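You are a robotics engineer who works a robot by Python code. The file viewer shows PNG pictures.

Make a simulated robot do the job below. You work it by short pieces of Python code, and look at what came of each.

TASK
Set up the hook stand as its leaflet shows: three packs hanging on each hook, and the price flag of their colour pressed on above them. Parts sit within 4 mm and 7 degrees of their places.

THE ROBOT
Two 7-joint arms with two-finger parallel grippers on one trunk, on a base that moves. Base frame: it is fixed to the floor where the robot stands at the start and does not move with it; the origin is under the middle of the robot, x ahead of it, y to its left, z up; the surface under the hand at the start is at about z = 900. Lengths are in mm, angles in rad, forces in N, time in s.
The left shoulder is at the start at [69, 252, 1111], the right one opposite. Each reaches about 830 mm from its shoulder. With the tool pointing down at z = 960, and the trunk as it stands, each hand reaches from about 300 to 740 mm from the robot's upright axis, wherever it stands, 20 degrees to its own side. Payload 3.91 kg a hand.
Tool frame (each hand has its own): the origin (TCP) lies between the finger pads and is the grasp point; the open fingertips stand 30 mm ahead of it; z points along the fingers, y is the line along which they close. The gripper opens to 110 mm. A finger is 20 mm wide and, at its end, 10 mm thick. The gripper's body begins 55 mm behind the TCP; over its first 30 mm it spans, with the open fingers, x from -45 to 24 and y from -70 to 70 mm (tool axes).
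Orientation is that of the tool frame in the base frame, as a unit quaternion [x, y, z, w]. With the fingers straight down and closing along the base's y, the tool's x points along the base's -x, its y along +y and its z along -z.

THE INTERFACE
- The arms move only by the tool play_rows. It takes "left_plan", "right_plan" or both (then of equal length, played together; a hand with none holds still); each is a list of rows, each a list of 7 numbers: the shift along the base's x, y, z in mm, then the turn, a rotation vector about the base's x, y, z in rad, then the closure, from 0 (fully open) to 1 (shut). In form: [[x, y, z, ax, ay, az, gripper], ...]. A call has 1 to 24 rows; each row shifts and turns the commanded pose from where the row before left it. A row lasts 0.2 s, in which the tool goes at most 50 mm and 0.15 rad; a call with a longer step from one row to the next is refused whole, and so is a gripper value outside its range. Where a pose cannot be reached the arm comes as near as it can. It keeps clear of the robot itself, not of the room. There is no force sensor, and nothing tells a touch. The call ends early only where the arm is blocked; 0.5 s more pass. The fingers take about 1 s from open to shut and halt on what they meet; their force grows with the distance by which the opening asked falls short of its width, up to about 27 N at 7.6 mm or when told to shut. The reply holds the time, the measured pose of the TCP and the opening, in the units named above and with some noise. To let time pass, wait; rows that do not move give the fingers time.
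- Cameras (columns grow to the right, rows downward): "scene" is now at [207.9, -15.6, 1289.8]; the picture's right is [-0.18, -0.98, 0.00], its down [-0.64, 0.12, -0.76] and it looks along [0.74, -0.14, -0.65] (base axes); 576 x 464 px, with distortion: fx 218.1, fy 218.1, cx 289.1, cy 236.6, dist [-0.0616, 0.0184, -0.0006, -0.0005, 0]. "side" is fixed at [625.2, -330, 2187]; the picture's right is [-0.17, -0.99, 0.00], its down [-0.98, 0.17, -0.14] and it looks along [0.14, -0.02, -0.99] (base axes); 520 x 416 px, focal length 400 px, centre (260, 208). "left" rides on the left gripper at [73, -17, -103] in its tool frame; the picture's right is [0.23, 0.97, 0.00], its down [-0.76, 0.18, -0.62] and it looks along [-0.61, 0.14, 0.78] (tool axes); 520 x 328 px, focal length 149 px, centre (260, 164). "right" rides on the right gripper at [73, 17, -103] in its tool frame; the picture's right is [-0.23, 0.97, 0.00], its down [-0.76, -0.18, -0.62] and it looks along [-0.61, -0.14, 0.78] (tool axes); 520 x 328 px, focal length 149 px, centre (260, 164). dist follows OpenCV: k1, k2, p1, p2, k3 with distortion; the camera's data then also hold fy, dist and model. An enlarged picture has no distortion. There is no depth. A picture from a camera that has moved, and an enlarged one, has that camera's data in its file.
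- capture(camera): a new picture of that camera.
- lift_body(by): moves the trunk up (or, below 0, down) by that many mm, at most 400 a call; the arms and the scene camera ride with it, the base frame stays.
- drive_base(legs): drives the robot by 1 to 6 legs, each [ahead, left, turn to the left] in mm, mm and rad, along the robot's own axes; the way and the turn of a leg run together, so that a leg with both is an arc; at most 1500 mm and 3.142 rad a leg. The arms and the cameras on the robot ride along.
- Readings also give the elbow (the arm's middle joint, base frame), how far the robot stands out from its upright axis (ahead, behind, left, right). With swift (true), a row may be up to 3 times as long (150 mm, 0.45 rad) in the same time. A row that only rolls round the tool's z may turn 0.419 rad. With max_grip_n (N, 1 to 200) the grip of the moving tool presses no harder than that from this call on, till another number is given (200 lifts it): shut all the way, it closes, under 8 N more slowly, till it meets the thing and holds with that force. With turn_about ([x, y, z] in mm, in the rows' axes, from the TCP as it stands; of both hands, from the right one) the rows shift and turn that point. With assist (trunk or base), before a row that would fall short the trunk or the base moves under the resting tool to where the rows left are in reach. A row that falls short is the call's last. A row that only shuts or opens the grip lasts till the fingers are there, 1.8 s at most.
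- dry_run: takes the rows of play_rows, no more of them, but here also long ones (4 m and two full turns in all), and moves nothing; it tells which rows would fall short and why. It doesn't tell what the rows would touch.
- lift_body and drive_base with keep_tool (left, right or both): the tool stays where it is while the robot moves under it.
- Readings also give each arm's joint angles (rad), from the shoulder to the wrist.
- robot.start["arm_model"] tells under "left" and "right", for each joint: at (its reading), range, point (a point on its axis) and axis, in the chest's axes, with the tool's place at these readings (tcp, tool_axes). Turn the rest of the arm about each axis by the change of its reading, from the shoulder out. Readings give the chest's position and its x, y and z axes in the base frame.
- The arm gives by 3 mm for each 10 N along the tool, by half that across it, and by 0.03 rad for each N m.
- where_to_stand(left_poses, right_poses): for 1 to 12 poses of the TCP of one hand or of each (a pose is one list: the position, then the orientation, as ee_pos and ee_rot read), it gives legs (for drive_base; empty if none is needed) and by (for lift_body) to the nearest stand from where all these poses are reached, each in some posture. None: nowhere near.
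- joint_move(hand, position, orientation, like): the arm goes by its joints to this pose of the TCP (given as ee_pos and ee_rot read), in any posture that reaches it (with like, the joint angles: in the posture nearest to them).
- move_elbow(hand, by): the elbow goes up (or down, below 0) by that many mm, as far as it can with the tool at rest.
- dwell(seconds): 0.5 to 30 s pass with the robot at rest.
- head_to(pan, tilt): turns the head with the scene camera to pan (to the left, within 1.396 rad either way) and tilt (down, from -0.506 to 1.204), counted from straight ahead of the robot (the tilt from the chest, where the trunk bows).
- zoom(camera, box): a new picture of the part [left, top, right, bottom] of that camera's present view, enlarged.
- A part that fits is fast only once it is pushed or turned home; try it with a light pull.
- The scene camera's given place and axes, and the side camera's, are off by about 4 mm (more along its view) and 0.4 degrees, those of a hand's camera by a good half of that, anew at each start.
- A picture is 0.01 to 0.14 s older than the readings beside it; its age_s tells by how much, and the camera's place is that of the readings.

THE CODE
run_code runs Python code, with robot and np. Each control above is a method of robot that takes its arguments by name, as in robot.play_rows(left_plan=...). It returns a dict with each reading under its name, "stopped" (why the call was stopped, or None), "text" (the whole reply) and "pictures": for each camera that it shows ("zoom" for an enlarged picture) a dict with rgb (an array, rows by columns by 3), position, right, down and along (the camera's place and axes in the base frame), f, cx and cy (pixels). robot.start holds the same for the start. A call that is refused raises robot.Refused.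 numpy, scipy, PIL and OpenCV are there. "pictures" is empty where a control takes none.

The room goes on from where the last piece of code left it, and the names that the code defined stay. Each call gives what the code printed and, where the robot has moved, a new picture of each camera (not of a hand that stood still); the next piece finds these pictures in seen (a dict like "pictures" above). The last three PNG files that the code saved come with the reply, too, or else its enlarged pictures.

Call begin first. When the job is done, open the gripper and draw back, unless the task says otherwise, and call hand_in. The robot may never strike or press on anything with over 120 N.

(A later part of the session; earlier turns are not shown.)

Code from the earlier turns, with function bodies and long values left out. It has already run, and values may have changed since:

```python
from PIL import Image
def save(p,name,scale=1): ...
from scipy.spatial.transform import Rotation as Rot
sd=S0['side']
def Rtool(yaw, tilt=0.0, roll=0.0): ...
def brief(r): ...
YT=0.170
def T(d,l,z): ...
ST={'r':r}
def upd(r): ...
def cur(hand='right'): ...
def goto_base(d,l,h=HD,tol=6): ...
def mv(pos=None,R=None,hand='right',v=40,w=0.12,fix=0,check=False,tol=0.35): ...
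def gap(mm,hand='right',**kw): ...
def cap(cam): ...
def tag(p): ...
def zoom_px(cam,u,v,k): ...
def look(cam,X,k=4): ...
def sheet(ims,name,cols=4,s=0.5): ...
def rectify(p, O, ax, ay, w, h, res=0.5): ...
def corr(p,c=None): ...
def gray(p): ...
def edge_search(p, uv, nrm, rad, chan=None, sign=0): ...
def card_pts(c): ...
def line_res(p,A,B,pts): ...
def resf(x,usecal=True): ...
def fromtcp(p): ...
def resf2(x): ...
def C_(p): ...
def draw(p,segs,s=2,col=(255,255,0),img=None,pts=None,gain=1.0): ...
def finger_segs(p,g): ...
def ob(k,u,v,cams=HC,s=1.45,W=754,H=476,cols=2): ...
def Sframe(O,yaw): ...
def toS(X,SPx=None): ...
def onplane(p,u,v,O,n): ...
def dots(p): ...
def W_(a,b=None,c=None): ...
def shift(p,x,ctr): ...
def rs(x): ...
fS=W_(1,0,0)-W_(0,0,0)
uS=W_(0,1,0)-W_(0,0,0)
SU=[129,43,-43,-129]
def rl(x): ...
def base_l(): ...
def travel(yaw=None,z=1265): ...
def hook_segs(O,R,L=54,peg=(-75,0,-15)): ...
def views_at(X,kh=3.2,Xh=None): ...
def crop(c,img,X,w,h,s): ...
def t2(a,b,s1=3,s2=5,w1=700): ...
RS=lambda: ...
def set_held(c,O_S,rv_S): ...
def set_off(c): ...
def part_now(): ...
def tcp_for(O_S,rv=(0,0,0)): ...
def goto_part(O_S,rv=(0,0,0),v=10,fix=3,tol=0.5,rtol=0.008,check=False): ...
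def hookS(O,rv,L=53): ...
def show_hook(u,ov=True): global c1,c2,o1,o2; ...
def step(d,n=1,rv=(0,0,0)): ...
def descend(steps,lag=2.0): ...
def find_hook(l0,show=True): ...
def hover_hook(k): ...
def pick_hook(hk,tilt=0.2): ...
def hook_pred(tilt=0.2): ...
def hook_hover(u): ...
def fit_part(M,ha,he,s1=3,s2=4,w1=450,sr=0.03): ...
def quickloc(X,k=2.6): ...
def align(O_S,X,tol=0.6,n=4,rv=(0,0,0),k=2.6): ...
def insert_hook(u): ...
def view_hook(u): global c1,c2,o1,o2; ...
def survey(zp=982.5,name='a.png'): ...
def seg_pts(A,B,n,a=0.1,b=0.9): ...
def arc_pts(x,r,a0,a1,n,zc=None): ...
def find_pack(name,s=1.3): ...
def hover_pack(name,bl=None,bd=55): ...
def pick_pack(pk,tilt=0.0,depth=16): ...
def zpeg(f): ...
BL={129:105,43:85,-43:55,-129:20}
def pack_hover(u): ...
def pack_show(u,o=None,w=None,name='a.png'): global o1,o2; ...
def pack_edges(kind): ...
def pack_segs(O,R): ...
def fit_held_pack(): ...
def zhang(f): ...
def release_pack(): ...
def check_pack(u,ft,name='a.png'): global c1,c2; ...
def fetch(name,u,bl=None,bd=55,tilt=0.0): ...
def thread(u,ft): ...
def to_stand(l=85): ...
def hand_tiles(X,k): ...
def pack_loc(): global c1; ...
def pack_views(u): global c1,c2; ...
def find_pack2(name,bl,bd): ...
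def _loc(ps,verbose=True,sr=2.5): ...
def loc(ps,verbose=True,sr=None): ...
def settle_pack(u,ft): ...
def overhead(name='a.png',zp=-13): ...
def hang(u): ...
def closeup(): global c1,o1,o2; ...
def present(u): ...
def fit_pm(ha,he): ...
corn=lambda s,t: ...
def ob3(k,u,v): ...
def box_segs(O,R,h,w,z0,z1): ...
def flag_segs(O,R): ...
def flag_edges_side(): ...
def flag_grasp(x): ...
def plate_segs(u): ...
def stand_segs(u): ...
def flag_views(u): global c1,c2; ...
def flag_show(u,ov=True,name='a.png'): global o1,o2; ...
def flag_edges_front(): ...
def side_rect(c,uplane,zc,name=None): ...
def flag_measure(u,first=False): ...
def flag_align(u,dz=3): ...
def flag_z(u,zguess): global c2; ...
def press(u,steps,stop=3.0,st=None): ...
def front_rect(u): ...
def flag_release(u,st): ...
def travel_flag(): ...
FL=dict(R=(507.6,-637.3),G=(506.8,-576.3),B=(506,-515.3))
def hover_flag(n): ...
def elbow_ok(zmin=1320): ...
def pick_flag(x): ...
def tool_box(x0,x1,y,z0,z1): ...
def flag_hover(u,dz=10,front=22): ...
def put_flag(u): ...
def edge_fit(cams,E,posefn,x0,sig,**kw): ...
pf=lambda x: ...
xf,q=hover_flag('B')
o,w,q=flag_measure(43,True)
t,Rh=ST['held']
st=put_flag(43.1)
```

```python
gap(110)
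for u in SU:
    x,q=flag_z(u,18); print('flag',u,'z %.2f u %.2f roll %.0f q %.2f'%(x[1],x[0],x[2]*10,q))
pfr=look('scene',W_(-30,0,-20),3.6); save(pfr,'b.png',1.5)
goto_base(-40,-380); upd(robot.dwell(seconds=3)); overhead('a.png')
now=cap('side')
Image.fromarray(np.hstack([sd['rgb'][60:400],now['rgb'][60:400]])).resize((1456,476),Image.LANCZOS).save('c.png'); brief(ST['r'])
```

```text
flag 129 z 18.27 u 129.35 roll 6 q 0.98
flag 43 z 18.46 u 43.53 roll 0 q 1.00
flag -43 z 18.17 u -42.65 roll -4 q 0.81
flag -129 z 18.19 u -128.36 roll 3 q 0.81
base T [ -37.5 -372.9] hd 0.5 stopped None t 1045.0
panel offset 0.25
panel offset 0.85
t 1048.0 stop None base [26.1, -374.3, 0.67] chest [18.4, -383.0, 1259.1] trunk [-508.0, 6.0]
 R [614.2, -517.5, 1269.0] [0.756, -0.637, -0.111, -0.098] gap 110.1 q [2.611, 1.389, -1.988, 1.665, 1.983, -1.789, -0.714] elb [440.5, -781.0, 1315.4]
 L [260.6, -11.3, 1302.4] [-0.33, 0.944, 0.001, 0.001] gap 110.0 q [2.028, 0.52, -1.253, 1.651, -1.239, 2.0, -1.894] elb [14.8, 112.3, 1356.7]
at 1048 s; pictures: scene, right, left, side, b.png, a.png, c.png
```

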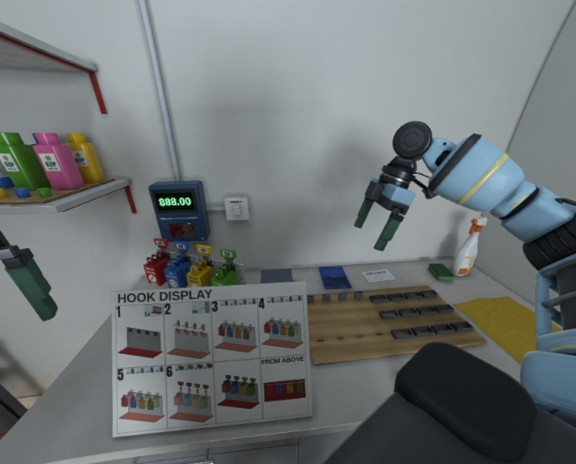

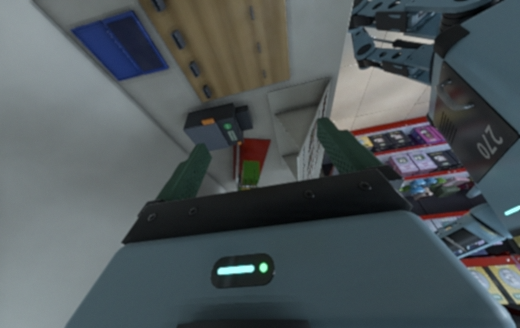

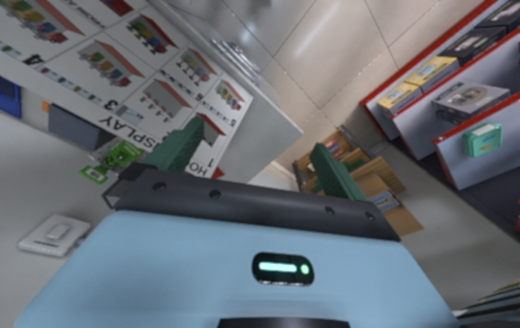

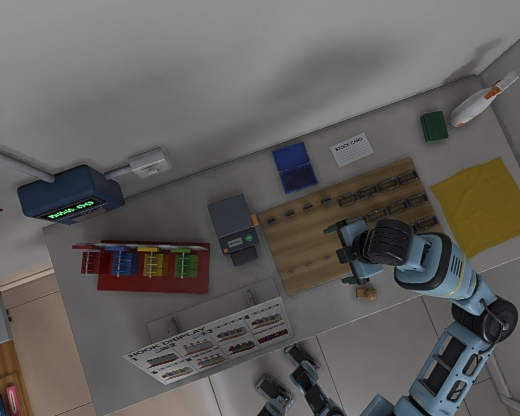

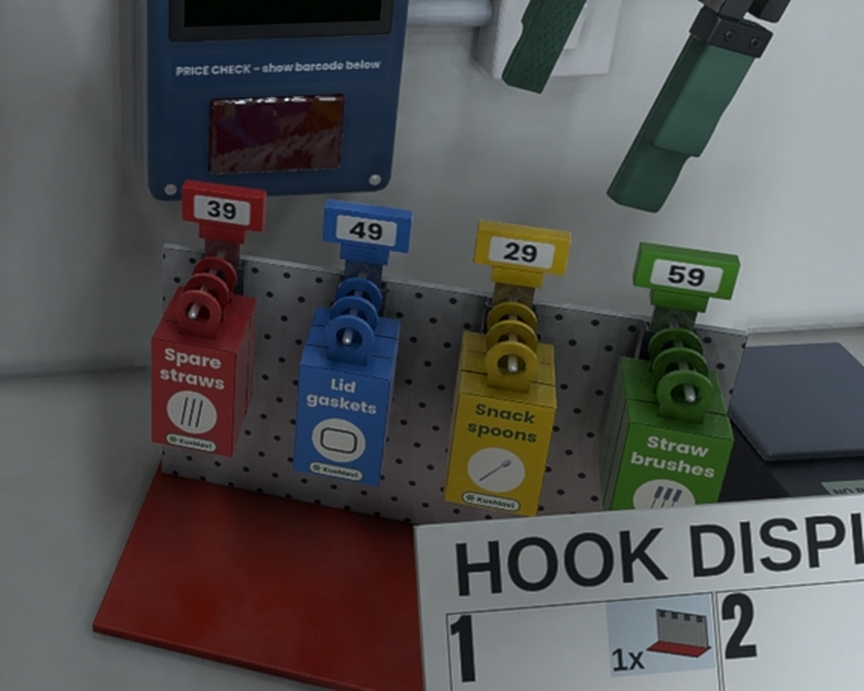

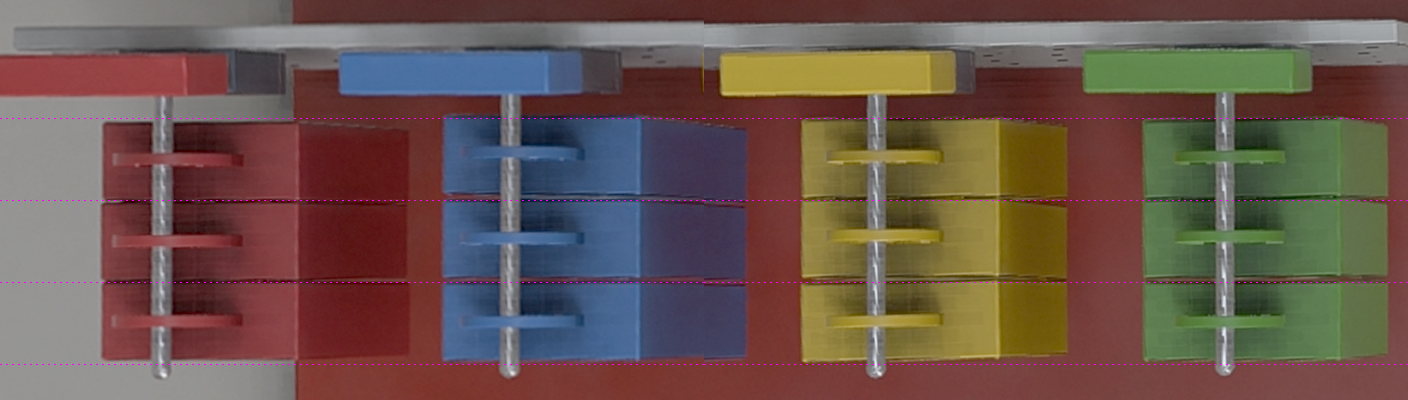

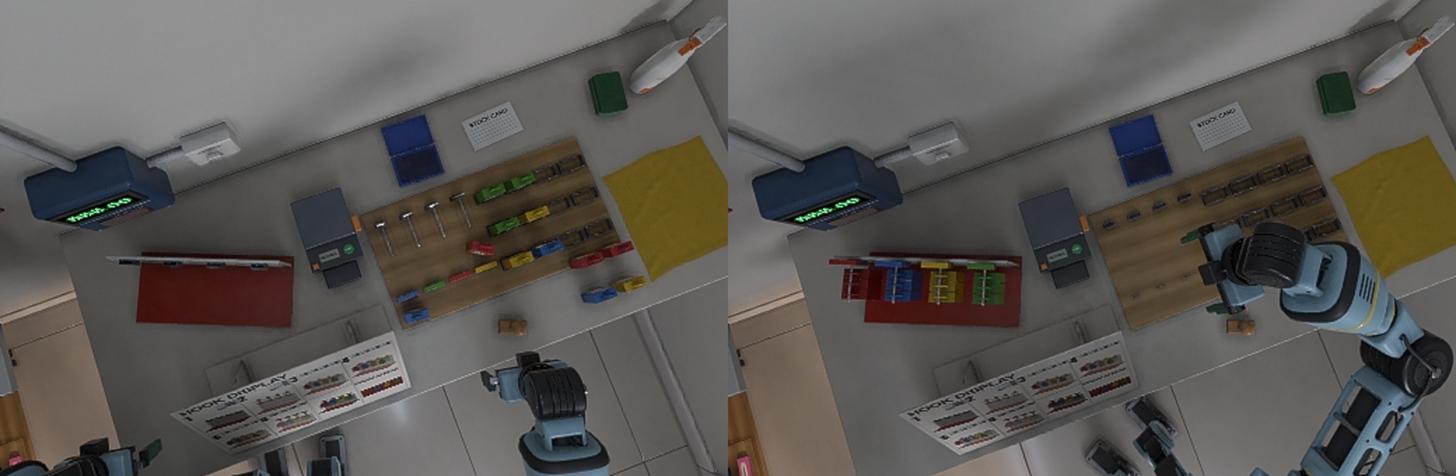

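Request:
hand_in()

```text
Handed in.
```

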